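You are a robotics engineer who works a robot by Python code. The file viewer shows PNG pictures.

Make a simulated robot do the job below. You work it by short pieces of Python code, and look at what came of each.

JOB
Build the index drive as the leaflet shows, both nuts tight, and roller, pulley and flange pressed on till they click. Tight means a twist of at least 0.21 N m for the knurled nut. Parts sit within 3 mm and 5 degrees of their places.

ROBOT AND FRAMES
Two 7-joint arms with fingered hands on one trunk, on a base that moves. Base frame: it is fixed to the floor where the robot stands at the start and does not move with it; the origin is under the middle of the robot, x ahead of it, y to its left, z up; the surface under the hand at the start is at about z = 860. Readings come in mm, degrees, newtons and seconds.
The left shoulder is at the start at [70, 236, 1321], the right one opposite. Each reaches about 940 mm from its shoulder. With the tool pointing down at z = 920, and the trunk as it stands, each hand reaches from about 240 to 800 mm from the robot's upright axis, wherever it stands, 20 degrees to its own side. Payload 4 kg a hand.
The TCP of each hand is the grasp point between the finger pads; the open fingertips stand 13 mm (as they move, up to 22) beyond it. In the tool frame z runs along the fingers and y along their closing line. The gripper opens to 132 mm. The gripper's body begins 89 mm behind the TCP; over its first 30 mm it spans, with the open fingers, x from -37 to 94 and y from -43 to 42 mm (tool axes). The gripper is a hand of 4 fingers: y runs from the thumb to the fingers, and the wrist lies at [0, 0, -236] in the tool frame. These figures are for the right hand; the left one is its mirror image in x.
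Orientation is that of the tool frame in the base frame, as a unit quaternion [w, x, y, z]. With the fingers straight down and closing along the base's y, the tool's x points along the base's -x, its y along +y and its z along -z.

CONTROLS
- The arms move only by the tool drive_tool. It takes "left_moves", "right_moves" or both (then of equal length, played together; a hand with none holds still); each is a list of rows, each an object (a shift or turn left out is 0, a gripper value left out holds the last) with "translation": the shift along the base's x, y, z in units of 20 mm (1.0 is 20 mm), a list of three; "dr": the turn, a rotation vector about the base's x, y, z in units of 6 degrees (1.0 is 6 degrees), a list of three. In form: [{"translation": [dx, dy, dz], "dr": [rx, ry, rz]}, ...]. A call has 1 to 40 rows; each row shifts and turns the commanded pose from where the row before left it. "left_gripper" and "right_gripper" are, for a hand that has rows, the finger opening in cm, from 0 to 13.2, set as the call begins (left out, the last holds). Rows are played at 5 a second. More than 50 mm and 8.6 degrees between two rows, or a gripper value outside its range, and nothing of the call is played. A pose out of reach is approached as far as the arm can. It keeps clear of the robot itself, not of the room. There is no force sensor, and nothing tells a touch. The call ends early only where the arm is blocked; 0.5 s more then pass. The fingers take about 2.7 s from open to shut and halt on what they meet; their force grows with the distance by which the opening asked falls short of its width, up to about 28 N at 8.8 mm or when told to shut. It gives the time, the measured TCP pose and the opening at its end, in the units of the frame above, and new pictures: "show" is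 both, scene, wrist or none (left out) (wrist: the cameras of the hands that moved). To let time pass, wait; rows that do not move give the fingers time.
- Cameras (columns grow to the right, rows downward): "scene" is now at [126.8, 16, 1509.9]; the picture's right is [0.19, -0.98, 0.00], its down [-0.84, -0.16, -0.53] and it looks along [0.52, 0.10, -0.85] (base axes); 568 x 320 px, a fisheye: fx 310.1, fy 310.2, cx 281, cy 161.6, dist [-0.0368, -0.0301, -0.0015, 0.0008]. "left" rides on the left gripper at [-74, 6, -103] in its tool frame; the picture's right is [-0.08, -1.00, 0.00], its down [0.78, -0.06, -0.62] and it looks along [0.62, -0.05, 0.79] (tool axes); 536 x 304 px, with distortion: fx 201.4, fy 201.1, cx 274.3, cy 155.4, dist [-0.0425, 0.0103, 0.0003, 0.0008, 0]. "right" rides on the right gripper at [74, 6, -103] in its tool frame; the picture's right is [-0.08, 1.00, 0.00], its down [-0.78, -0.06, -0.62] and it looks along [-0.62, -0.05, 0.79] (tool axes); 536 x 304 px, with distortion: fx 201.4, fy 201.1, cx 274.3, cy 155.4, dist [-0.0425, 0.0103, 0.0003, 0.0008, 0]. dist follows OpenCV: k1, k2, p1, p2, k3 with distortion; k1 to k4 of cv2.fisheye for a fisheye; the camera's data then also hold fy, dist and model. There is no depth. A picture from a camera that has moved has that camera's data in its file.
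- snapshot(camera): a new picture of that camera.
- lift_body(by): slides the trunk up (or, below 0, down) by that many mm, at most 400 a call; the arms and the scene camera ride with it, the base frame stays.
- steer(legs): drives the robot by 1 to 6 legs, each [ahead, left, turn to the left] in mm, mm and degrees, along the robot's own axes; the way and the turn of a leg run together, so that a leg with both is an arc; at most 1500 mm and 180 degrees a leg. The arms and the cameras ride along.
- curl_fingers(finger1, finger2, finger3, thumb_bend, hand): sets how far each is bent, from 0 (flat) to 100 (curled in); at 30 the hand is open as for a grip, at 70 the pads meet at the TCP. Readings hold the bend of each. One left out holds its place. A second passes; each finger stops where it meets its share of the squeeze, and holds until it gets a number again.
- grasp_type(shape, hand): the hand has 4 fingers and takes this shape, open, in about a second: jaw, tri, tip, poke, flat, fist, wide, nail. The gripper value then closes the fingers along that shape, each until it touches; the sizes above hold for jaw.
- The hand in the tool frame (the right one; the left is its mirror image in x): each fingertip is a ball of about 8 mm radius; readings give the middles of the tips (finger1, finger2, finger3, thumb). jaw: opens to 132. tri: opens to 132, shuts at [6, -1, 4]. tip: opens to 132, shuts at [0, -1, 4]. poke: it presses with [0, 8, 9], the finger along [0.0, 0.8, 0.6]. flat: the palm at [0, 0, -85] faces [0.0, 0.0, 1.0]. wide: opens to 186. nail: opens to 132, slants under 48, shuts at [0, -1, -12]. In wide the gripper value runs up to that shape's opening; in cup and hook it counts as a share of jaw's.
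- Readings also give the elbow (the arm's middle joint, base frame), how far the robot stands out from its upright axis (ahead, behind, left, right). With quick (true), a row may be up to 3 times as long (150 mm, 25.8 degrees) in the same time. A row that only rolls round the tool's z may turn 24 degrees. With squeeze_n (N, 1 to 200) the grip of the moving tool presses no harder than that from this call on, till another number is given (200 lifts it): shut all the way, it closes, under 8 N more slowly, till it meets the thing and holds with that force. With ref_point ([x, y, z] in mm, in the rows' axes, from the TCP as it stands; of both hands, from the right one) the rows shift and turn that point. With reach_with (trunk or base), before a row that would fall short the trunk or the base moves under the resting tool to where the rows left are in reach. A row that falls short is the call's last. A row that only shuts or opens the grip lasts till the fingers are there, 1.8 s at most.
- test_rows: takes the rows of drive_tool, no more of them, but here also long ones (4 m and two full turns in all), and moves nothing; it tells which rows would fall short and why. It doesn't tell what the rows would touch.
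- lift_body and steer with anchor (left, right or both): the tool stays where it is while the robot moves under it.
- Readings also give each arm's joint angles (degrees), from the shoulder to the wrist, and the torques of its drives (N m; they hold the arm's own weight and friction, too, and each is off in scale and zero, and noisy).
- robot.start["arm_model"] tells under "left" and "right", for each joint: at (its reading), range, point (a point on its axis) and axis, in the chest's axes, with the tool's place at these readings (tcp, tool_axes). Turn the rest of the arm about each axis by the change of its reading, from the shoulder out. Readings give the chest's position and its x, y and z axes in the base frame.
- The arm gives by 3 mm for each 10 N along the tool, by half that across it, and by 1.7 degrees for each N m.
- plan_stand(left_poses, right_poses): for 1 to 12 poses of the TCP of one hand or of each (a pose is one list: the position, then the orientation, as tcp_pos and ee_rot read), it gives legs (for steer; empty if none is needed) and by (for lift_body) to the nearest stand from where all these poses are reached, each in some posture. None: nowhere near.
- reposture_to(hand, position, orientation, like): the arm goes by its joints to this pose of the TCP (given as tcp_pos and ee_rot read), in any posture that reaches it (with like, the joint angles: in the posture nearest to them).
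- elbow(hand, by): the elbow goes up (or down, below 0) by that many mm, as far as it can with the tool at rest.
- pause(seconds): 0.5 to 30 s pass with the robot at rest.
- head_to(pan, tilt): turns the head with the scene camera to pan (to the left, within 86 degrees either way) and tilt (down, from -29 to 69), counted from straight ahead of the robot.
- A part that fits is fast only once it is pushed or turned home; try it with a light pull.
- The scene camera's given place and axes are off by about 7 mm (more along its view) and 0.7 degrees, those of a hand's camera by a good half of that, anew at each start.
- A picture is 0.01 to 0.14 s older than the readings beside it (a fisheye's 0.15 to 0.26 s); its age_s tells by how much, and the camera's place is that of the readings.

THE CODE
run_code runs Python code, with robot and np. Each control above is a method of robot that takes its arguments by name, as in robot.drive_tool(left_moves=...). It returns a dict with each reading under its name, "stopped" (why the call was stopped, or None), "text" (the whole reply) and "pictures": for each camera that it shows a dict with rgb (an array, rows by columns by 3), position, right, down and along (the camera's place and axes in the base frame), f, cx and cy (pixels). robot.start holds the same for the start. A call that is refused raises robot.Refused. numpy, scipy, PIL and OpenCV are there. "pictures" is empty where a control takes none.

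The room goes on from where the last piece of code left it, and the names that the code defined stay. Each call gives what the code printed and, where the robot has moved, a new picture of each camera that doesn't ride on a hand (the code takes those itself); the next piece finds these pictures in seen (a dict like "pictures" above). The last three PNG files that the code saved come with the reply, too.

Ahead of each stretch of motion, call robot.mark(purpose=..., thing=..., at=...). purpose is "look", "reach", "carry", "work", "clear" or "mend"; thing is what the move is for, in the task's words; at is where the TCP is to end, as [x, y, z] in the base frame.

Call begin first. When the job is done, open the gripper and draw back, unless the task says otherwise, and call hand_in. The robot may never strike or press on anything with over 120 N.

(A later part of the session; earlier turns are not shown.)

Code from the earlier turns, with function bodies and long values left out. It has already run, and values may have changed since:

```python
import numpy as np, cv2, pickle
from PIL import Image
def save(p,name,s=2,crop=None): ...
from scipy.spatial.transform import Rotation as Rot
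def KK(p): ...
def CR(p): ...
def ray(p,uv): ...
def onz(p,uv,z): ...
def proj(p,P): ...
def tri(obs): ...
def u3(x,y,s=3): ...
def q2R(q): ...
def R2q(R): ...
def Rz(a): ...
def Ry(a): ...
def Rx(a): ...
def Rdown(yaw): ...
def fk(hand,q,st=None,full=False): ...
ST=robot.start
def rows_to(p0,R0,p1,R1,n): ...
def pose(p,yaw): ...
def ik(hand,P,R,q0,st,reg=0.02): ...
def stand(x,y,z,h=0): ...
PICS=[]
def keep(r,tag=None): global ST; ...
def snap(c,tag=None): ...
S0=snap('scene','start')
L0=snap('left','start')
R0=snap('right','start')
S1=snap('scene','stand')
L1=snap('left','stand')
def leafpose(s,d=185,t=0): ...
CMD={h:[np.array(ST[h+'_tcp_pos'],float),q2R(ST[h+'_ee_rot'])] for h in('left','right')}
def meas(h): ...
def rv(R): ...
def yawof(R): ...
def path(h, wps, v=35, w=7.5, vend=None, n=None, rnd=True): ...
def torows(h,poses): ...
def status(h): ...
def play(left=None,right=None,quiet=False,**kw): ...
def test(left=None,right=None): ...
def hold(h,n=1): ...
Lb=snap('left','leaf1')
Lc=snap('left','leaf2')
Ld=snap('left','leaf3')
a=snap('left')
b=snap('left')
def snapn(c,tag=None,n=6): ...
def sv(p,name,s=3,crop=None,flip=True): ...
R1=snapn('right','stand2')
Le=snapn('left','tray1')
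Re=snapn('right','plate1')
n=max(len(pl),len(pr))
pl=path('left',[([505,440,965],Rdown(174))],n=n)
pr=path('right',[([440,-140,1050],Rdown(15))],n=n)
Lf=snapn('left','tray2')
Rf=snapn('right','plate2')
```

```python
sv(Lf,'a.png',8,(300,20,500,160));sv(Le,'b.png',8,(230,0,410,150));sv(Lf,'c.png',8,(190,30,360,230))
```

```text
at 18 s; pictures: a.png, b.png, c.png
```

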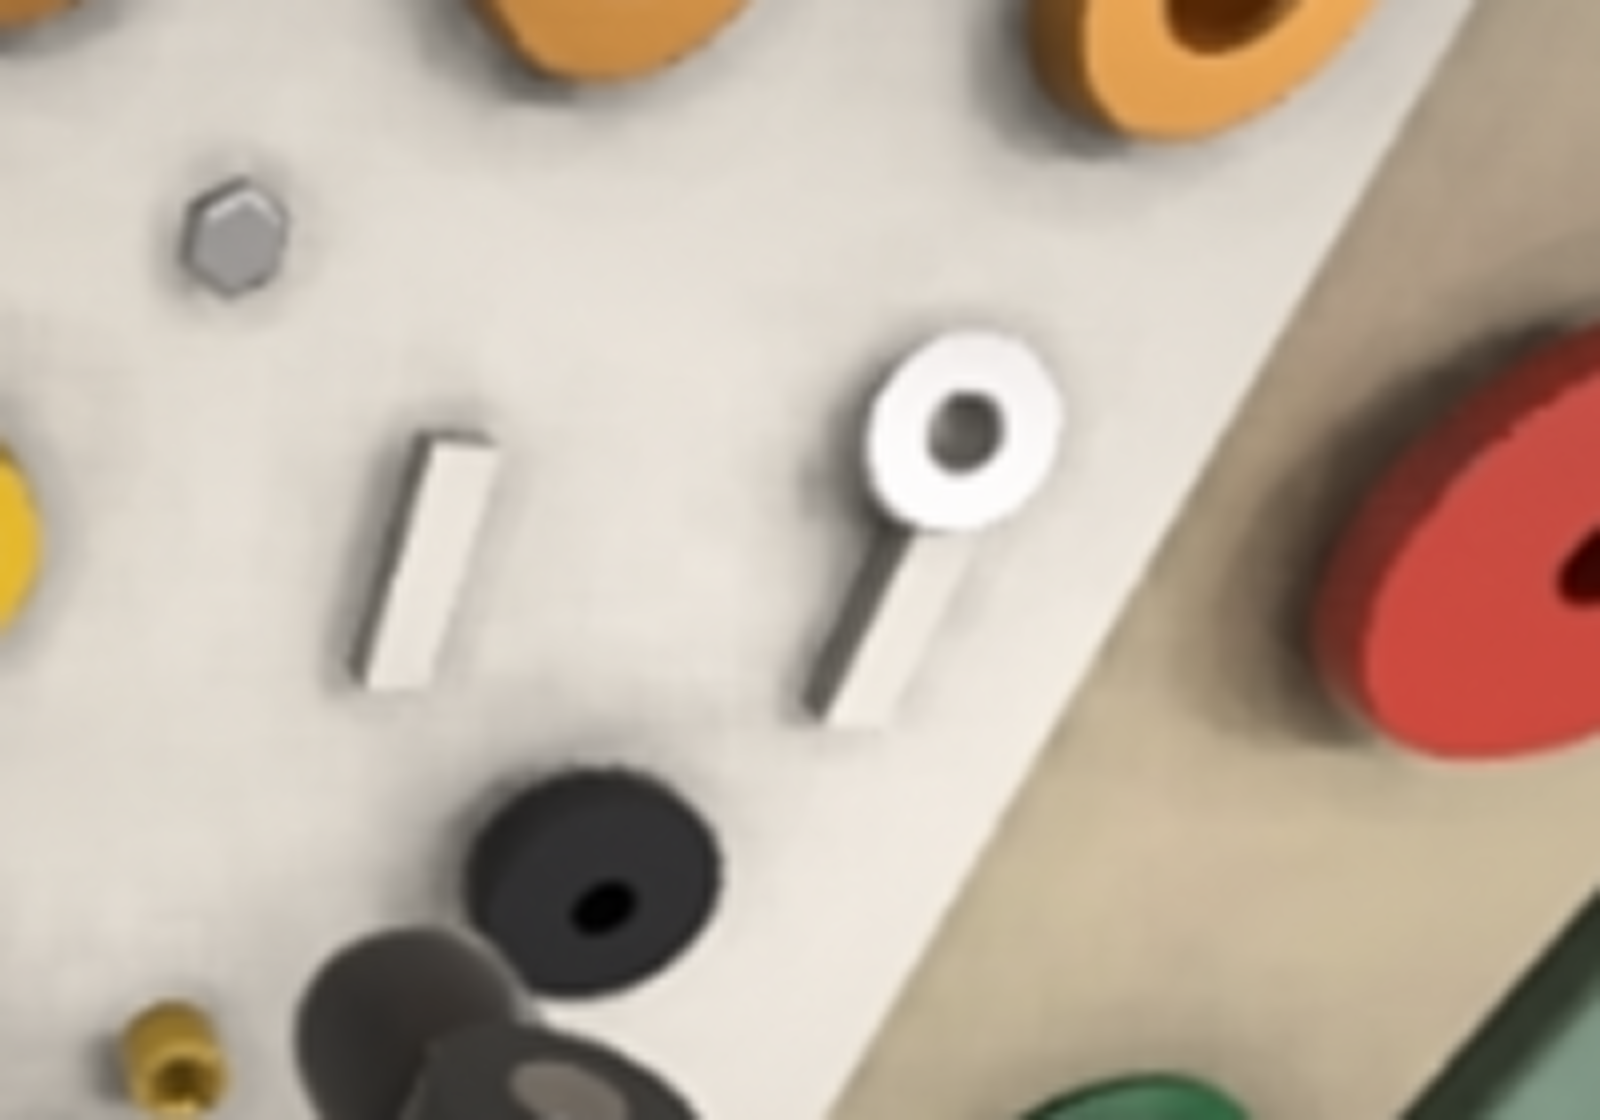

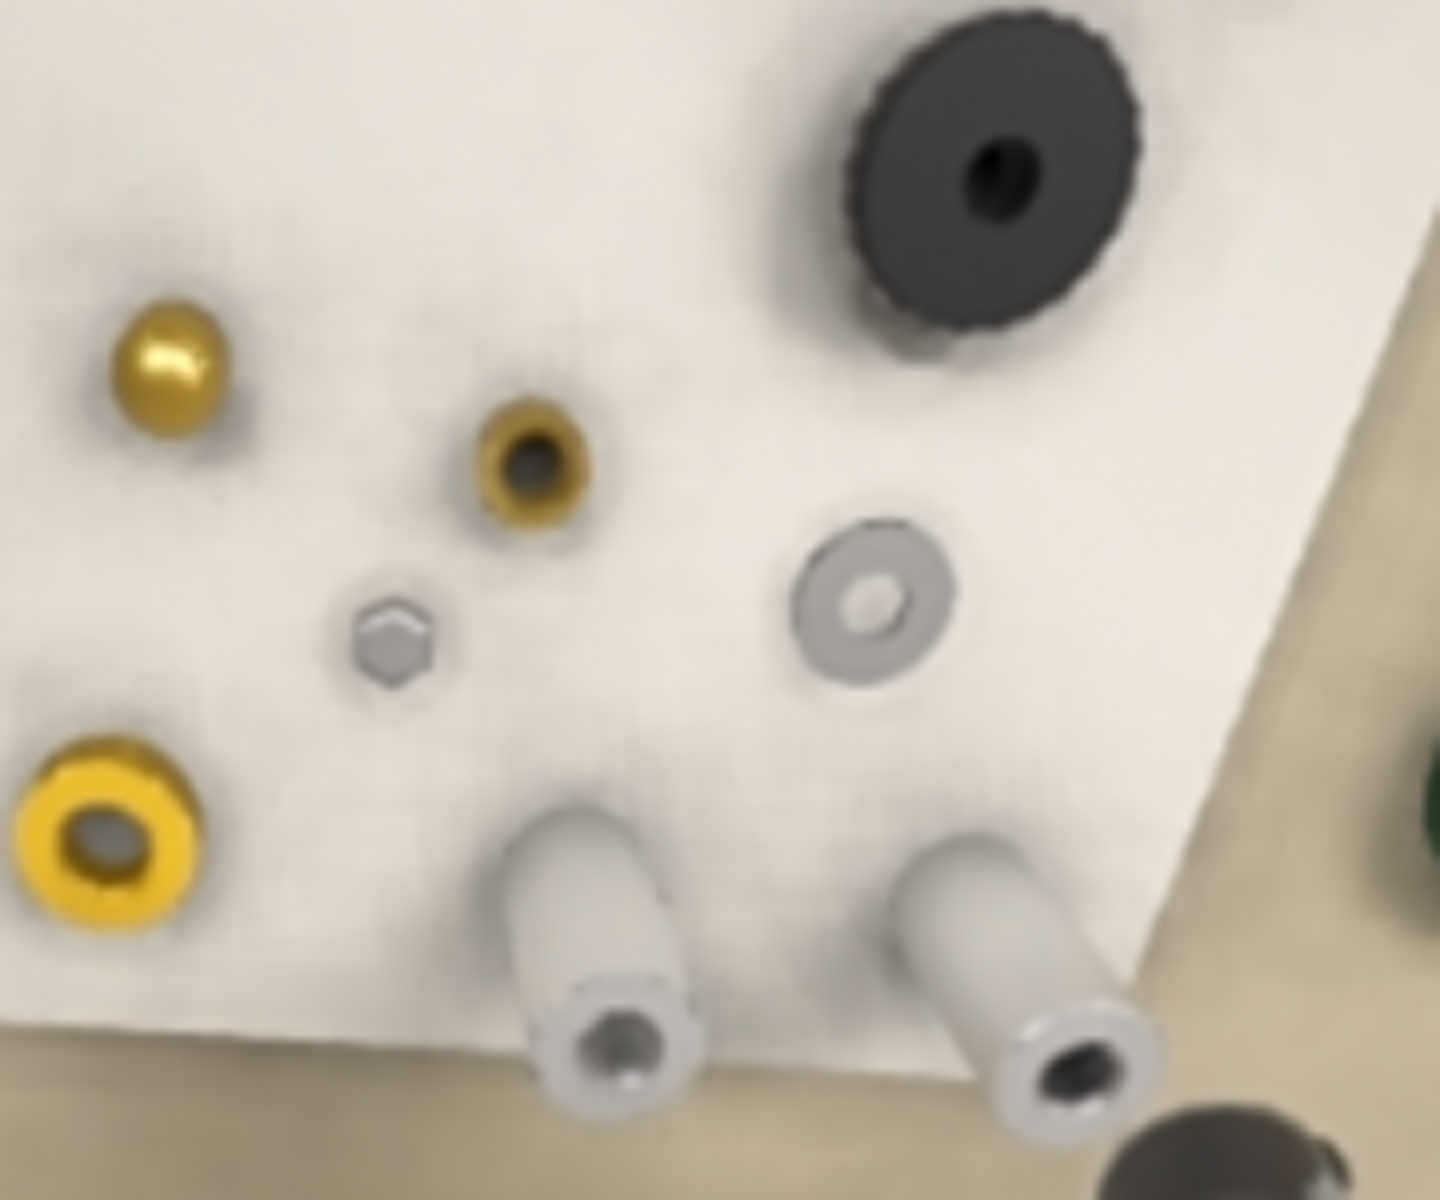

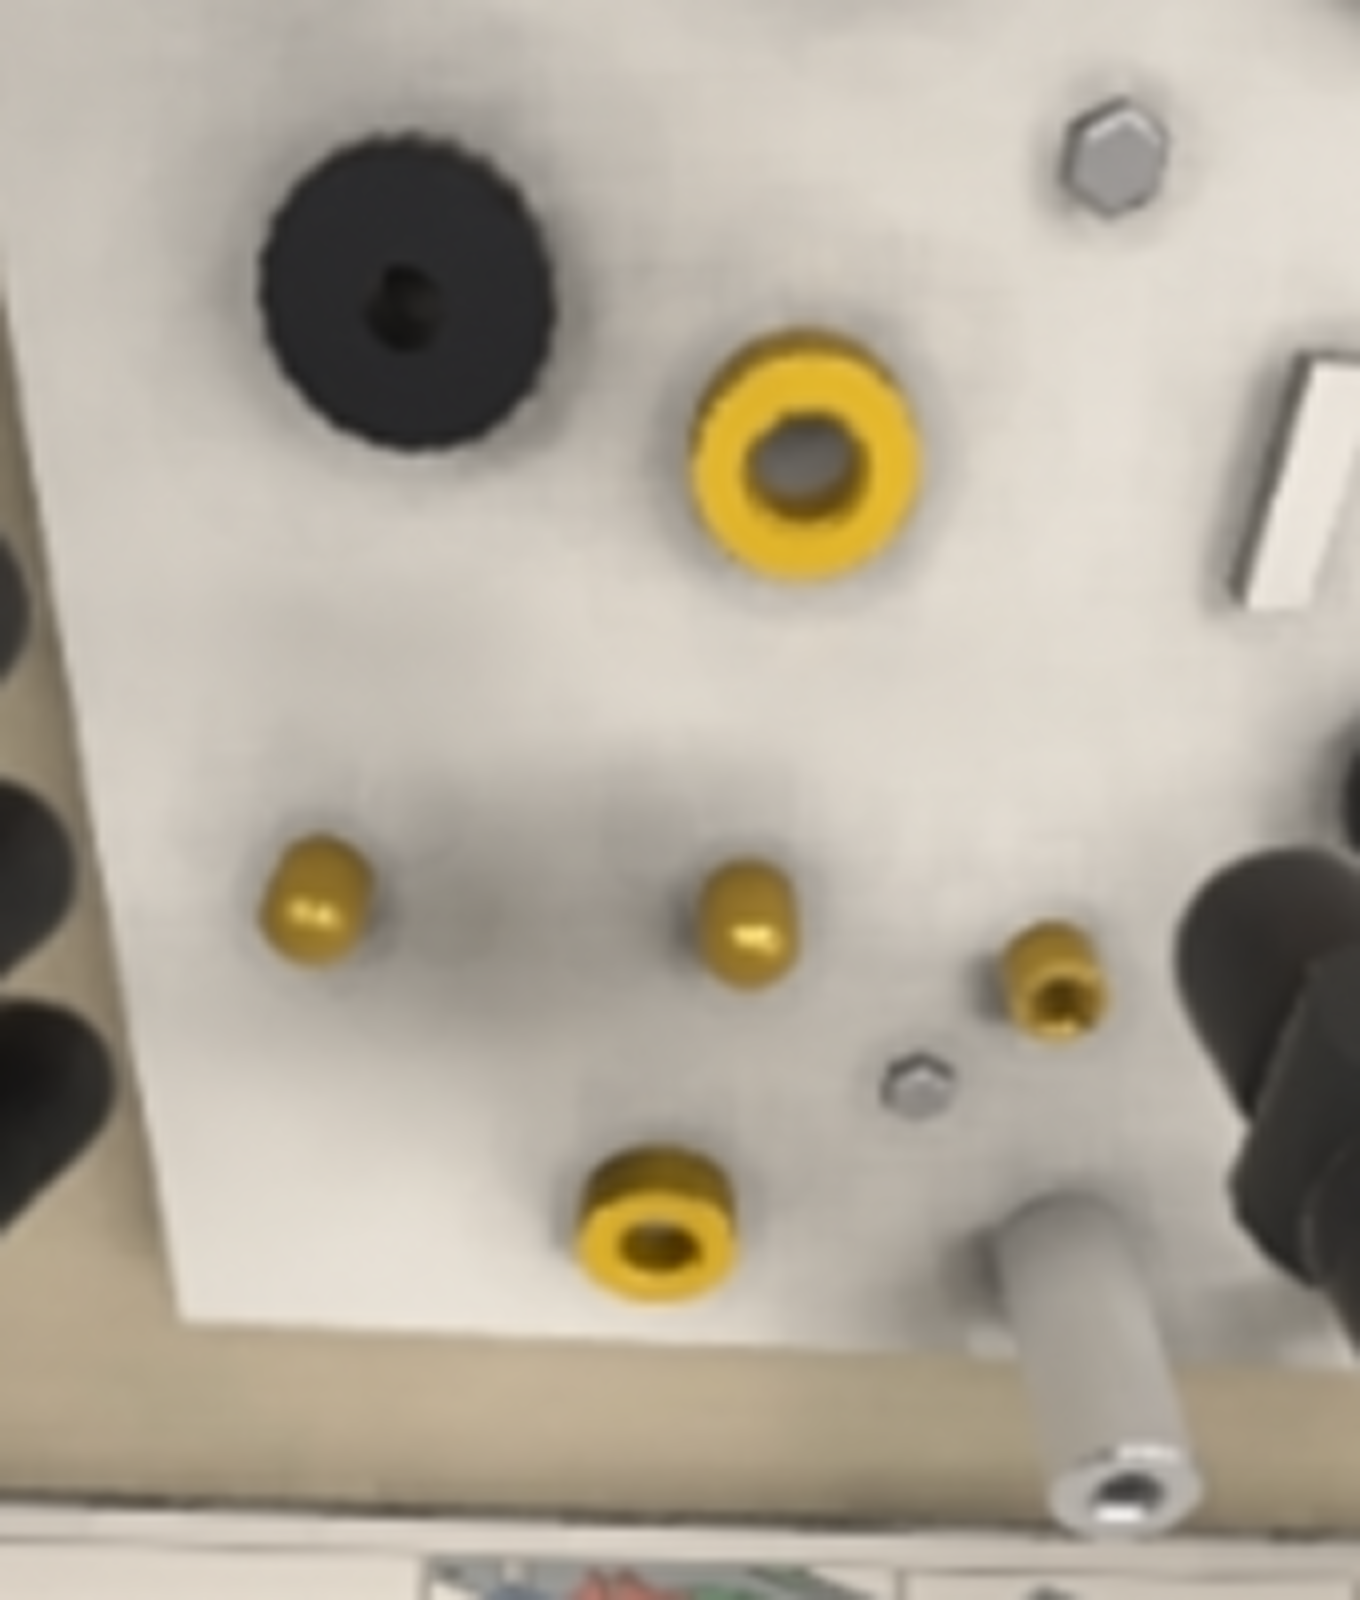

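```python
import scipy.sparse as sp, scipy.sparse.linalg as spl
from scipy.ndimage import map_coordinates, gaussian_filter
def RV(v): return Rot.from_rotvec(np.radians(v)).as_matrix()
MT={'left':np.array([-74,6,-103.]),'right':np.array([74,6,-103.])}
MR={}
for c in('left','right'):
    MR[c]=Rot.from_matrix(np.array([p['R'].T@CR(p) for p in PICS if p['cam']==c])).mean().as_matrix()
    print(c,np.mean([p['R'].T@(p['position']-p['tcp']) for p in PICS if p['cam']==c],0),MR[c].T.round(3))
V={};PR={};FIX=set()
def var(n,x,sig=None,mean=None):
    V[n]=np.array(x,float)
    if sig is not None: PR[n]=(np.array(x if mean is None else mean,float),np.array(sig,float)*np.ones(len(V[n])))
var('m_left',np.zeros(6),[3,3,3,.5,.5,.5]);var('m_right',np.zeros(6),[3,3,3,.5,.5,.5]);var('m_scene',np.zeros(6),[6,6,10,.7,.7,.7])
def basepose(p):
    if 'bp' in p: return p['bp']
    if p['cam']=='scene': p['bp']=(np.array(p['position'],float),CR(p)); return p['bp']
    c=p['cam']; R2=CR(p)@MR[c].T; Rs=[p['R'],R2]
    R=Rot.from_matrix(np.array(Rs)).mean().as_matrix()
    t=(p['tcp']+p['position']-R@MT[c])/2
    p['bp']=(t,R); return p['bp']
def addpic(p):
    n='d%d'%p['id']
    if n not in V: var(n,np.zeros(6),[.7,.7,.7,.09,.09,.09] if p['cam']!='scene' else [1,1,1,.12,.12,.12])
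    return n
def toolpose(p,d=None):
    t,R=basepose(p); d=V[addpic(p)] if d is None else d
    return t+d[:3],RV(d[3:])@R
def campose(p,d=None,m=None):
    t,R=toolpose(p,d); c=p['cam']; m=V['m_'+c] if m is None else m
    if c=='scene': return t+R@m[:3],R@RV(m[3:])
    return t+R@(MT[c]+m[:3]),R@MR[c]@RV(m[3:])
def pj(p,pose,P):
    c=(np.atleast_2d(P)-pose[0])@pose[1]
    if p['model']=='fisheye':
        r=np.hypot(c[:,0],c[:,1]); th=np.arctan2(r,c[:,2]); k=p['dist']
        td=th*(1+k[0]*th**2+k[1]*th**4+k[2]*th**6+k[3]*th**8)/np.maximum(r,1e-9)
        x=c[:,0]*td;y=c[:,1]*td
    else:
        k1,k2,p1,p2,k3=p['dist']; z=np.maximum(c[:,2],1e-3); a=c[:,0]/z; b=c[:,1]/z; r2=np.minimum(a*a+b*b,4)
        g=1+k1*r2+k2*r2**2+k3*r2**3
        x=a*g+2*p1*a*b+p2*(r2+2*a*a); y=b*g+p1*(r2+2*b*b)+2*p2*a*b
    return np.c_[p['f']*x+p['cx'],p['fy']*y+p['cy']]
def cal(p):
    t,R=campose(p); q=dict(p); q['position']=t;q['right'],q['down'],q['along']=R.T; return q
FAC={}
def solve(keys=None,free=None,it=6,verbose=True,huber=2.):
    F=[FAC[k] for k in (keys if keys is not None else FAC)]
    names=sorted({n for f in F for n in f[0] if n not in FIX and (free is None or n in free)})
    off={};N=0
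    for n in names: off[n]=N;N+=len(V[n])
    for k in range(it):
        H=np.zeros((N,N));g=np.zeros(N);cost=0;M=0
        for vs,fn in F:
            if not any(n in off for n in vs): continue
            x=[V[n] for n in vs]; r=fn(*x); w=1/(1+(r/huber)**2) if k>0 or it==1 else np.minimum(1,3*huber/np.maximum(abs(r),1e-9))
            idx=[];J=[]
            for i,n in enumerate(vs):
                if n not in off: continue
                for j in range(len(x[i])):
                    y=list(x);y[i]=x[i].copy();y[i][j]+=1e-3
                    J.append((fn(*y)-r)/1e-3);idx.append(off[n]+j)
            J=np.array(J);idx=np.array(idx)
            H[np.ix_(idx,idx)]+=(J*w)@J.T; g[idx]+=(J*w)@r; cost+=(w*r*r).sum();M+=len(r)
        for n in names:
            s=slice(off[n],off[n]+len(V[n]))
            if n in PR:
                mu,sg=PR[n]; H[s,s]+=np.diag(1/sg**2); g[s]+=(V[n]-mu)/sg**2
            else: H[s,s]+=np.eye(len(V[n]))*1e-5
        dx=-np.linalg.solve(H,g)
        for n in names: V[n]=V[n]+dx[off[n]:off[n]+len(V[n])]
        if abs(dx).max()<2e-3: break
    C=np.linalg.inv(H); global SD
    SD={n:np.sqrt(np.diag(C)[off[n]:off[n]+len(V[n])]) for n in names}
    if verbose: print('solve: N',N,'M',M,'rms %.2f'%np.sqrt(cost/max(M,1)),'it',k+1)
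def addpt(p,name,uv,sig=.4):
    d=addpic(p);uv=np.array(uv,float)
    FAC[('pt',p['id'],name)]=([d,'m_'+p['cam'],name],lambda d,m,X:(pj(p,campose(p,d,m),X[:3])[0]-uv)/sig)
CL={}
def clicks(p,s,scale=3):
    for it in s.split(';'):
        n,x,y=it.split(); CL.setdefault(n,[]).append((p,u3(float(x),float(y),scale)))
clicks(S0,'pbFL 602 547;pbBL 665 416;pbBR 1036 508;pbFR 1003 657;h1 770 515;h2 873 542;tb1 397 457;tb2 464 347;barL 721 337;barO1 773 350;barH1 830 360;barH2 923 383;barO2 983 400;barR 1039 412;wb1 1223 559;wb2 1368 597')
clicks(S1,'pbFL 632 621;pbBL 685 461;pbBR 1116 530;pbFR 1102 703;h1 821 566;h2 943 587;tb1 376 533;tb2 439 398;barL 734 366;barO1 797 373;barH1 862 383;barH2 971 399;barO2 1038 411;barR 1101 422;wb1 1313 566;wb2 1454 590;washA 376 397;b1 278 543;b2 330 557;b3 388 573;b4 452 590;red 239 475;green 287 367;washB 302 497')
clicks(L0,'pbBL 1187 46;pbFL 1096 252;pbFR 1452 326;h1 1286 190;h2 1388 213;tb1 797 157;ringB 849 112;nutB 910 151;b1 661 185;b2 747 200;b3 831 215;b4 912 230;red 524 71;nutA 709 12;washB 668 111')
clicks(L1,'pbBL 1257 207;pbFL 1169 389;pbFR 1544 416;h1 1362 318;h2 1470 327;tb1 870 335;tb2 898 128;ringA 977 76;ringB 921 298;nutA 784 230;nutB 983 327;b1 742 371;b2 824 376;b3 905 382;b4 986 387;red 610 290;green 561 86;washA 786 134;roller 867 174;tubeA 731 51;tubeB 856 62;barL 1369 29;barO1 1455 39;barH1 1546 47;washB 747 309')
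clicks(Le,'pbBL 151 130;tb2 837 242;ringA 730 316;roller 890 173;washA 1017 226;nutA 1065 66;tubeA 1094 401;tubeB 922 392;green 1316 298;barL 250 375;barO1 133 370')
clicks(Lf,'tb1 988 150;tb2 915 497;ringB 873 265;ringA 817 557;nutB 722 204;nutA 1127 400;roller 966 464;red 1507 269;green 1331 531;tubeB 992 650;b1 1368 45;barL 163 576;washB 1262 222')
clicks(R0,'pbBR 711 217;pbBL 1210 234;h1 1053 108;h2 906 103;barL 1137 360;barO1 1070 359;barH1 998 357;barH2 884 354;barO2 811 353;barR 742 352;wb1 456 206;wb2 238 205;nutB 1553 84;ringA 1441 322;tb2 1511 280;greenTop 324 369;redTop 177 92')
clicks(R1,'pbBR 580 170;pbBL 1217 120;barL 1141 301;barO1 1054 306;barH1 964 311;barH2 821 321;barO2 734 329;barR 653 333;wb1 284 190;wb2 45 214;ringA 1551 208;greenTop 146 391')
clicks(Re,'pbFR 568 27;pbBR 652 341;pbBL 1298 299;h1 1078 167;h2 882 182;barO1 1121 457;barH1 1031 461;barH2 886 470;barO2 798 476;barR 716 480;wb1 350 356;wb2 112 376;greenTop 215 569')
clicks(Rf,'pbFR 1063 121;pbBR 934 392;pbBL 1402 517;barR 897 524;barO2 970 540;barH2 1043 555;wb1 622 303;wb2 300 222;redTop 333 127')
for n,o in CL.items():
    var(n,tri(o)[0])
    for p,uv in o: addpt(p,n,uv,.4)
solve()
for n in V: print(n,V[n],SD[n])
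for k,(vs,fn) in FAC.items():
    r=fn(*[V[n] for n in vs])
    if abs(r).max()>2: print(k,r*.4)
```

```text
left [ -74.2     5.62 -103.01] [[-0.08 -1.    0.  ]
 [ 0.79 -0.06 -0.62]
 [ 0.61 -0.05  0.79]]
right [  74.93    6.73 -104.39] [[-0.08  1.    0.  ]
 [-0.78 -0.06 -0.62]
 [-0.61 -0.05  0.79]]
solve: N 177 M 310 rms 0.47 it 6
m_left [-0.33 -3.97 -0.87 -0.11  0.12  0.29] [0.94 0.67 2.15 0.16 0.13 0.13]
m_right [-0.32  1.99  1.59 -0.35 -0.01  0.06] [1.58 1.52 2.14 0.2  0.16 0.14]
m_scene [ 3.54 -3.91 -2.68 -0.33 -0.44  0.14] [2.55 3.03 2.32 0.24 0.18 0.16]
pbFL [417.04 266.08 882.97] [0.89 0.93 2.38]
d0 [-0.23 -0.08  0.45  0.01 -0.01 -0.03] [0.89 0.91 0.87 0.09 0.1  0.09]
d4 [ 0.32 -0.03 -0.37  0.01  0.02  0.04] [0.89 0.9  0.87 0.09 0.1  0.09]
d1 [-0.1  -0.15  0.24 -0.01  0.   -0.05] [0.59 0.58 0.58 0.08 0.08 0.06]
d5 [ 0.08 -0.   -0.21  0.   -0.    0.03] [0.59 0.58 0.53 0.08 0.08 0.06]
pbBL [548.53 252.86 883.42] [0.72 0.73 2.24]
d12 [-0.38 -0.08  0.09  0.    0.02  0.  ] [0.54 0.53 0.52 0.08 0.09 0.07]
d2 [-0.08  0.04  0.4   0.02 -0.   -0.03] [0.52 0.51 0.48 0.07 0.08 0.06]
d11 [-0.    0.02 -0.05 -0.03 -0.01  0.05] [0.52 0.53 0.48 0.07 0.08 0.06]
d13 [ 0.   -0.   -0.32  0.01 -0.   -0.  ] [0.47 0.47 0.47 0.07 0.08 0.06]
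d15 [ 0.08  0.07 -0.12 -0.   -0.   -0.02] [0.6  0.62 0.54 0.08 0.08 0.07]
pbBR [516.15 -65.23 882.05] [1.39 1.31 2.46]
pbFR [384.96 -51.51 882.54] [1.36 1.36 2.33]
h1 [471.28 142.57 880.16] [0.98 1.   2.31]
h2 [462.86  58.31 880.4 ] [1.14 1.17 2.35]
tb1 [464.98 491.67 880.35] [0.65 0.6  2.46]
d14 [ 0.34  0.16 -0.07 -0.01 -0.02  0.01] [0.54 0.53 0.55 0.08 0.09 0.08]
tb2 [595.88 478.68 879.31] [0.64 0.53 2.36]
barL [640.06 228.32 882.64] [0.85 0.82 2.28]
barO1 [635.31 178.35 882.42] [0.94 0.89 2.28]
barH1 [630.2  126.   882.21] [1.08 1.01 2.33]
barH2 [622.15  41.92 881.21] [1.39 1.16 2.6 ]
barO2 [617.   -10.53 881.34] [1.46 1.23 2.6 ]
barR [611.22 -59.91 881.82] [1.54 1.31 2.6 ]
wb1 [ 494.   -223.49  885.15] [1.76 1.65 2.62]
wb2 [ 479.61 -362.74  885.38] [2.13 2.23 2.95]
washA [593.23 543.84 878.88] [0.68 0.68 2.62]
b1 [441.36 584.56 885.68] [0.73 0.86 2.45]
b2 [435.51 525.04 885.44] [0.87 0.78 2.58]
b3 [429.17 465.61 885.35] [0.84 0.76 2.53]
b4 [422.97 406.04 885.18] [0.84 0.79 2.49]
red [503.62 667.79 879.4 ] [0.82 0.98 2.42]
green [622.92 667.35 879.54] [0.87 1.   2.43]
washB [486.48 577.3  882.32] [0.7  0.78 2.45]
ringB [494.8  459.17 887.8 ] [0.64 0.54 2.5 ]
nutB [474.87 416.43 891.13] [0.63 0.57 2.35]
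nutA [542.5  546.94 892.43] [0.59 0.58 2.38]
ringA [620.68 437.43 887.77] [0.62 0.55 2.31]
roller [572.2  496.23 887.54] [0.61 0.53 2.41]
tubeA [637.79 564.74 927.94] [0.69 0.7  2.43]
tubeB [631.7  505.17 929.14] [0.65 0.55 2.3 ]
greenTop [ 560.6  -299.27  961.46] [2.19 2.92 3.08]
redTop [ 417.38 -285.08  960.54] [1.91 2.29 3.15]
('pt', 12, 'tb2') [ 0.08 -0.82]
('pt', 14, 'barL') [71.19  3.46]
('pt', 11, 'greenTop') [-0.25  1.01]
at 18 s; pictures: none, as the robot has not moved
```

```python
del FAC[('pt',Lf['id'],'barL')]
addpt(Lf,'barH1',u3(163,576))
solve()
def tool2cam(c,m=None):
    m=V['m_'+c] if m is None else m
    return MT[c]+m[:3],MR[c]@RV(m[3:])
def circ(c,r,n=48,ax=None,th=None):
    th=np.linspace(0,2*np.pi,n,endpoint=False) if th is None else th
    if ax is None: a=np.array([1.,0,0]);b=np.array([0,1.,0])
    else:
        ax=np.array(ax,float)/np.linalg.norm(ax);a=np.array([1.,0,0]) if abs(ax[0])<.9 else np.array([0,1.,0]);a=a-ax*(a@ax);a/=np.linalg.norm(a);b=np.cross(ax,a)
    return np.array(c)+r*(np.outer(np.cos(th),a)+np.outer(np.sin(th),b))
def draw(p,curves,name,s=6,crop=None,gain=1,dots=True):
    im=np.clip(p['rgb']*gain,0,255).astype(np.float32); x0=y0=0
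    if crop:
        crop=[int(round(v)) for v in crop]; crop=[max(crop[0],0),max(crop[1],0),crop[2],crop[3]]
        x0,y0=crop[:2]; im=im[crop[1]:crop[3],crop[0]:crop[2]]
    im=np.ascontiguousarray(np.clip(cv2.resize(im,None,fx=s,fy=s,interpolation=cv2.INTER_CUBIC),0,255).astype(np.uint8))
    cols=[(255,0,0),(0,255,0),(0,255,255),(255,0,255),(255,255,0),(0,80,255)]
    for i,uv in enumerate(curves):
        q=(np.atleast_2d(uv)-[x0,y0]+.5)*s-.5
        for a in q:
            if np.all(np.abs(a)<1e5): cv2.circle(im,(int(round(a[0]*16)),int(round(a[1]*16))),22,cols[i%6],-1,cv2.LINE_AA,4)
    if name: Image.fromarray(im).save(name)
    return im
def tipcurves(p,tips=None,r=8):
    po=tool2cam(p['cam']);tips=p['tips'] if tips is None else tips
    return [pj(p,po,circ(t,r,24,ax=np.array(t)-po[0])) for t in tips]
draw(Lf,tipcurves(Lf),'a.png',6,(120,70,420,220),1.5)
draw(Le,tipcurves(Le,[[-23,74,5],[0,74,5],[23,74,5],[0,-76,4]]),'b.png',6,(110,70,420,220),1.5)
draw(Re,tipcurves(Re,[[23,74,5],[0,74,5],[-23,74,5],[0,-76,4]]),'c.png',6,(120,70,430,220),1.5)
```

```text
solve: N 177 M 310 rms 0.45 it 6
at 18 s; pictures: a.png, b.png, c.png
```

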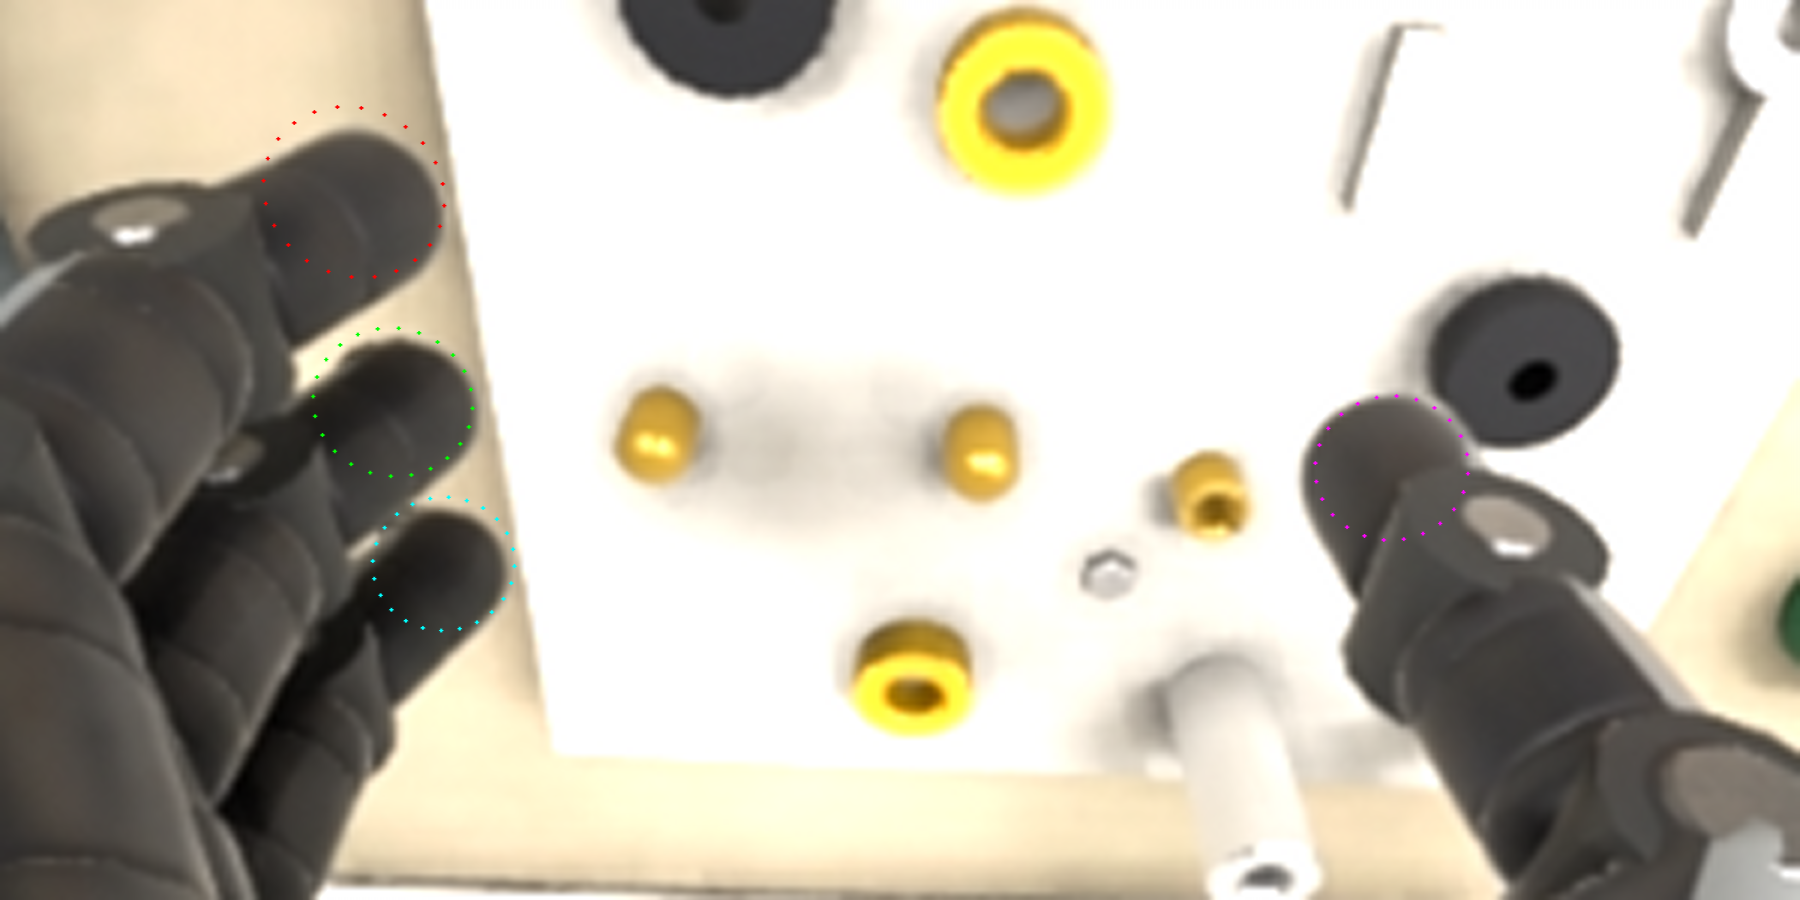

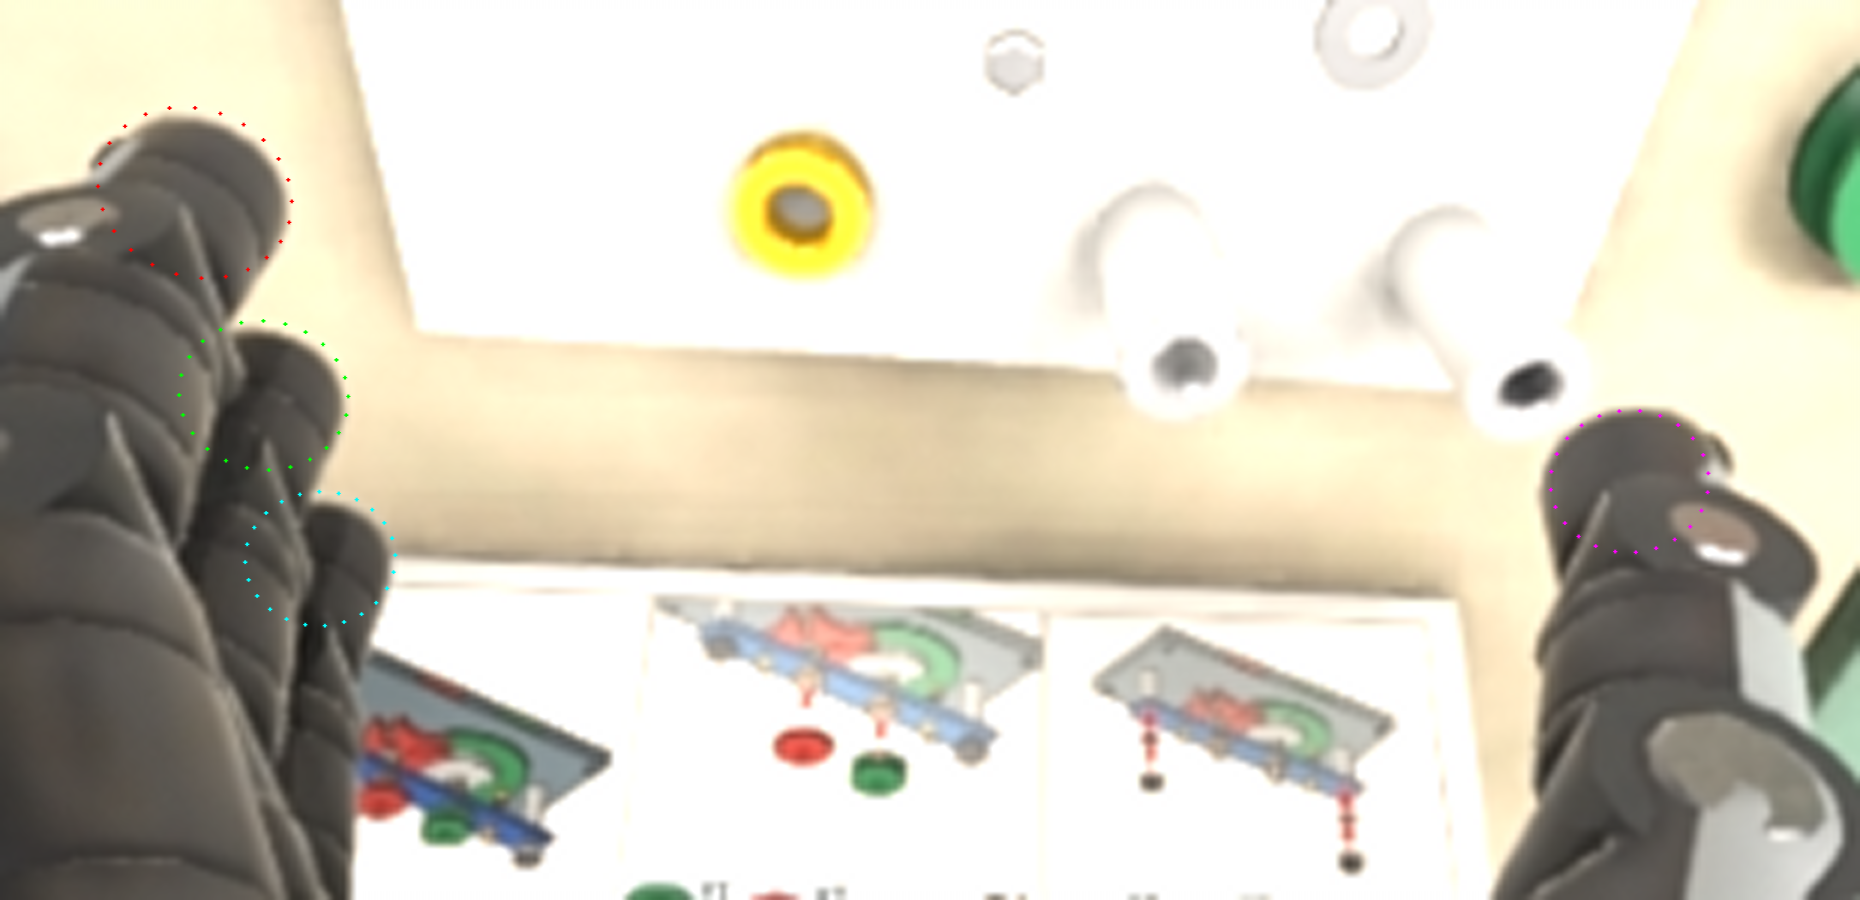

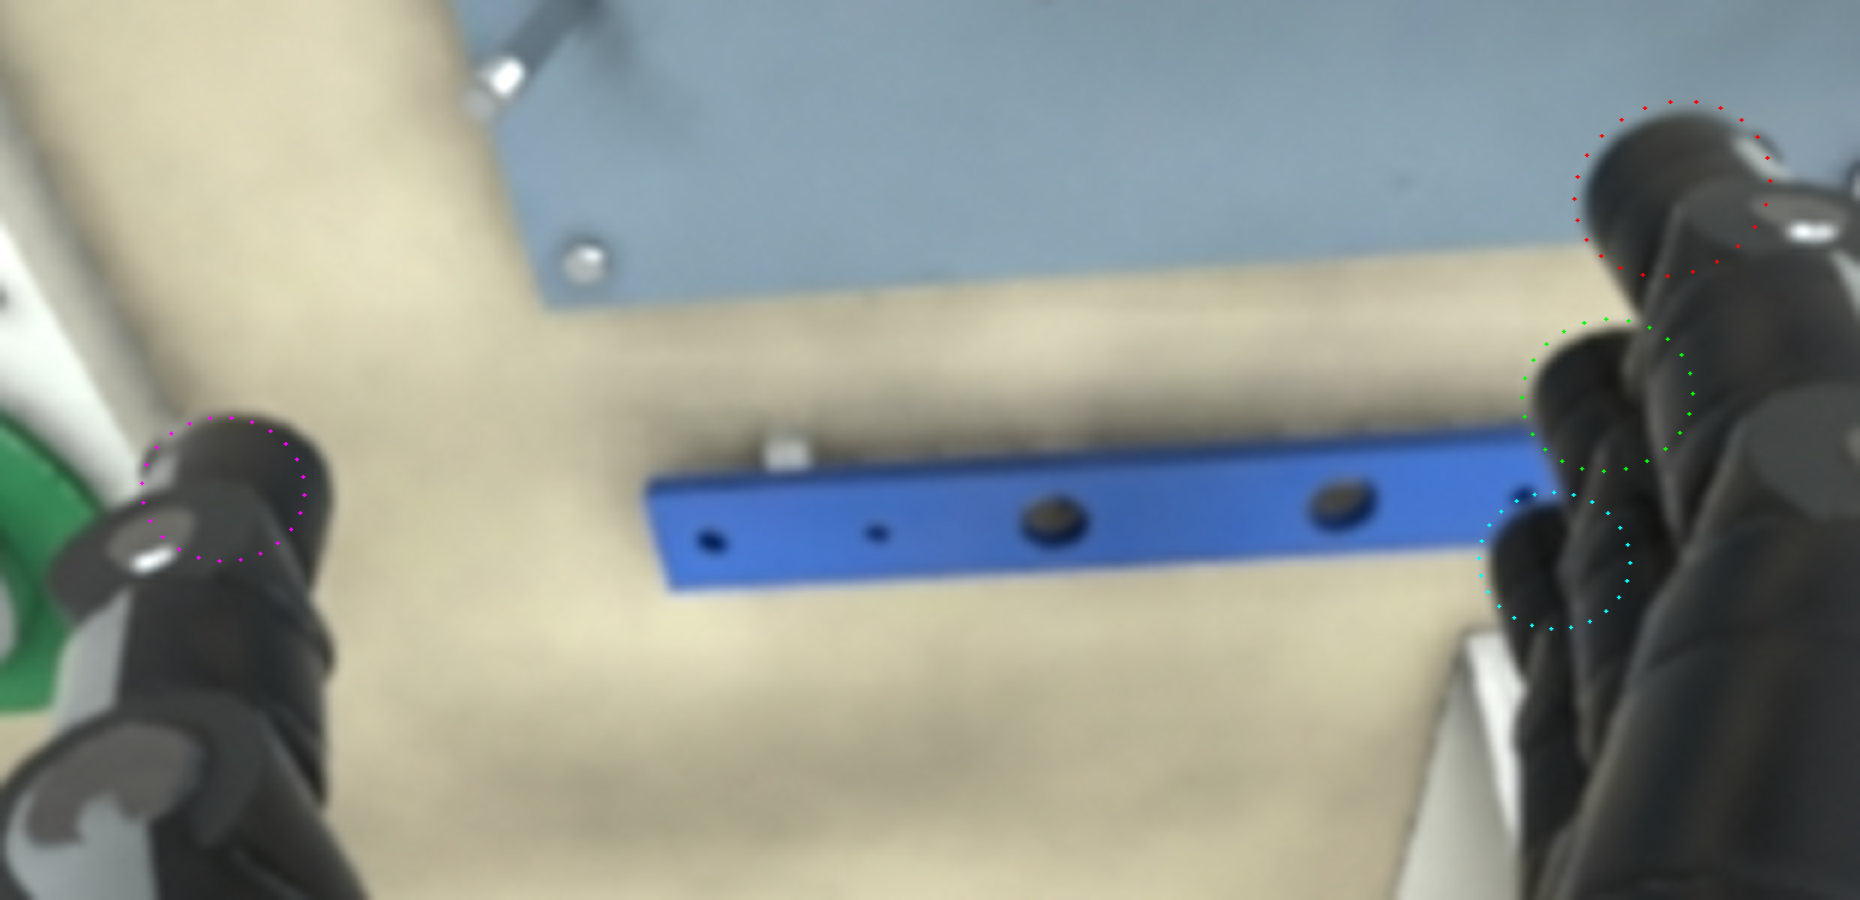

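```python
EDG={}
def edges(p,uv,nr,R=2.5,thr=6,sgn=None,sm=.6):
    if p.get('_sm')!=sm: p['_g']=[gaussian_filter(p['rgb'][...,k].astype(float),sm) for k in range(3)];p['_sm']=sm
    s=np.arange(-R-1,R+1.01,.125); tg=np.c_[-nr[:,1],nr[:,0]]
    prof=0
    for o in(-.6,0,.6):
        X=uv[:,None,:]+s[None,:,None]*nr[:,None,:]+o*tg[:,None,:]
        prof=prof+np.stack([map_coordinates(g,[X[...,1],X[...,0]],order=1,mode='nearest') for g in p['_g']],-1)/3
    G=prof[:,8:]-prof[:,:-8]; ss=s[4:-4]
    mag=np.linalg.norm(G,axis=-1)/np.sqrt(3)
    if sgn is not None:
        w=np.array(sgn,float)*np.ones(3); w/=np.linalg.norm(w); mag=np.maximum(G@w,0)/np.sqrt(3)
    mag=gaussian_filter(mag,(0,2),mode='nearest')
    out=np.zeros(len(uv));ok=np.zeros(len(uv),bool);st=np.zeros(len(uv))
    H,W=p['rgb'].shape[:2]
    for i in range(len(uv)):
        m=mag[i]; pk=[j for j in range(1,len(m)-1) if m[j]>=m[j-1] and m[j]>m[j+1] and abs(ss[j])<=R and m[j]>thr]
        if not pk or not(3<uv[i,0]<W-4 and 2<uv[i,1]<H-3): continue
        j=max(pk,key=lambda j:m[j]*np.exp(-ss[j]**2/(2*(R*.8)**2)))
        d=.5*(m[j-1]-m[j+1])/(m[j-1]-2*m[j]+m[j+1]); out[i]=ss[j]+d*.125;ok[i]=True;st[i]=m[j]
    return uv+out[:,None]*nr,ok,st
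CUR={}
def addcurve(p,key,vs,fn,ts,frame='world',R=2.5,thr=6,sig=.5,sgn=None,mask=None):
    # fn(ts,campos,*vars)->3D points in the frame
    CUR[(p['id'],key)]=dict(p=p,key=key,vs=vs,fn=fn,ts=ts,frame=frame,thr=thr,sig=sig,sgn=sgn,mask=mask)
    c=p['cam'];d=addpic(p);ts=np.array(ts,float)
    po=campose(p) if frame=='world' else tool2cam(c)
    x=[V[n] for n in vs]
    uv=pj(p,po,fn(ts,po[0],*x));t=pj(p,po,fn(ts+1e-3,po[0],*x))-uv;t/=np.maximum(np.linalg.norm(t,axis=1,keepdims=True),1e-12)
    nr=np.c_[t[:,1],-t[:,0]]
    if key.startswith(('c:','s:')):
        ctr=pj(p,po,fn(np.linspace(0,2*np.pi,12,endpoint=False),po[0],*x)).mean(0); nr*=np.sign(((uv-ctr)*nr).sum(1))[:,None]
    e,ok,st=edges(p,uv,nr,R,thr,sgn)
    if mask is not None: ok&=mask(uv)
    k=('cv',p['id'],key)
    if ok.sum()<2: FAC.pop(k,None);EDG.pop(k,None);return 0
    ts=ts[ok];e=e[ok];nr=nr[ok];EDG[k]=e
    sp_=np.median(np.linalg.norm(np.diff(uv,axis=0),axis=1)); sg=sig*max(1,np.sqrt(2/max(sp_,.05)))
    if frame=='world':
        def f(d,m,*x):
            po=campose(p,d,m); return ((pj(p,po,fn(ts,po[0],*x))-e)*nr).sum(1)/sg
        FAC[k]=([d,'m_'+c]+vs,f)
    else:
        def f(m,*x):
            po=tool2cam(c,m); return ((pj(p,po,fn(ts,po[0],*x))-e)*nr).sum(1)/sg
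        FAC[k]=(['m_'+c]+vs,f)
    return int(ok.sum())
def redo(sel=None,R=1.5):
    for k,c in list(CUR.items()):
        if sel is None or sel(k): addcurve(R=R,**c)
def drop(sel):
    for k in list(CUR):
        if sel(k): CUR.pop(k);FAC.pop(('cv',)+k,None);EDG.pop(('cv',)+k,None)
def A(a,b,n=None): return np.radians(np.linspace(a,b,n or max(int(abs(b-a)/9),3),endpoint=abs(b-a)<359))
def curvesof(p,sel=None):
    out=[]
    for k,c in CUR.items():
        if k[0]==p['id'] and (sel is None or sel(k[1])):
            po=campose(p) if c['frame']=='world' else tool2cam(p['cam'])
            out.append(pj(p,po,c['fn'](np.array(c['ts']),po[0],*[V[n] for n in c['vs']])))
    return out
def edgesof(p): return [np.vstack([e for k,e in EDG.items() if k[1]==p['id']])]
def show(p,name,s=6,crop=None,gain=1): draw(p,edgesof(p)+[np.vstack(curvesof(p))],name,s,crop,gain)
def f_circ(ts,cp,X,r): return circ(X[:3],r[0],th=ts)
def f_sph(ts,cp,X,r):
    ax=X[:3]-cp;D=np.linalg.norm(ax);a=ax/D; rr=r[0]
    return circ(X[:3]-a*rr*rr/D,rr*np.sqrt(1-rr*rr/D/D),ax=a,th=ts)
def sph_angles(p,X,dirs):
    # angles on the silhouette whose picture direction lies in the range dirs (deg, picture axes, y down)
    po=tool2cam(p['cam']);th=np.radians(np.arange(0,360,8.));uv=pj(p,po,f_sph(th,po[0],np.array(X,float),[8]));d=uv-uv.mean(0);a=np.degrees(np.arctan2(d[:,1],d[:,0]))
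    return th[((a-dirs[0])%360)<=((dirs[1]-dirs[0])%360)]
var('rf',[7.5],.6);var('rt',[9.],.8)
def addtip(p,i,X,dirs,sig=(.25,.5,.5)):
    n='tip%d_%d'%(p['id'],i);var(n,X,sig)
    addcurve(p,'s:'+n,[n,'rt' if i==3 else 'rf'],f_sph,sph_angles(p,X,dirs),'tool',R=3.5,sgn=1,thr=8,sig=.6)
for i,(X,dd) in enumerate(zip([[-23,74,5],[0,74,5],[23,74,5],[0,-76,4]],[(-100,20),(-90,20),(-80,20),(180,280)])): addtip(Le,i,X,dd,(.2,.35,.35))
for i,(X,dd) in enumerate(zip([[-23,53.2,5.5],[0,53.2,5.5],[23,53.2,5.5],[0,-55.2,4.2]],[(-110,40),(-80,40),(-100,40),(160,285)])): addtip(Lf,i,X,dd)
for i,(X,dd) in enumerate(zip([[23,74,5],[0,74,5],[-23,74,5],[0,-76,4]],[(160,280),(160,265),(160,260),(-100,0)])): addtip(Re,i,X,dd,(.2,.35,.35))
solve();redo();solve()
for n in V:
    if n.startswith(('m_','tip','rf','rt','h1','b4')): print(n,V[n],SD[n])
show(Lf,'a.png',6,(120,70,420,220),1.2);show(Le,'b.png',6,(110,70,420,220),1.2);show(Re,'c.png',6,(120,70,430,220),1.2)
```

```text
solve: N 215 M 483 rms 0.39 it 6
solve: N 215 M 483 rms 0.38 it 6
m_left [-1.16 -3.82  0.1  -0.21  0.13  0.31] [0.33 0.33 0.39 0.11 0.08 0.07]
m_right [ 0.87  1.31  1.37 -0.39 -0.1   0.04] [0.38 0.41 0.49 0.15 0.11 0.09]
m_scene [ 3.4  -2.92 -3.93 -0.33 -0.36  0.12] [1.9  2.77 1.24 0.23 0.15 0.12]
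h1 [470.71 141.82 879.13] [0.59 0.55 0.93]
b4 [422.42 405.83 884.05] [0.72 0.69 1.36]
rf [7.65] [0.14]
rt [9.14] [0.24]
tip12_0 [-23.06  73.99   5.08] [0.16 0.24 0.29]
tip12_1 [-0.03 74.1   5.01] [0.17 0.23 0.28]
tip12_2 [23.01 74.13  4.88] [0.18 0.24 0.28]
tip12_3 [  0.04 -76.07   3.88] [0.18 0.29 0.3 ]
tip14_0 [-22.99  53.03   5.57] [0.19 0.24 0.4 ]
tip14_1 [ 0.   53.06  5.54] [0.22 0.24 0.37]
tip14_2 [23.02 53.06  5.5 ] [0.22 0.24 0.34]
tip14_3 [  0.07 -54.87   4.16] [0.22 0.31 0.39]
tip13_0 [23.06 73.85  5.16] [0.17 0.26 0.31]
tip13_1 [ 0.04 74.05  5.07] [0.18 0.25 0.29]
tip13_2 [-23.08  73.96   4.82] [0.19 0.25 0.29]
tip13_3 [ -0.05 -75.78   4.05] [0.19 0.33 0.33]
at 18 s; pictures: a.png, b.png, c.png
```

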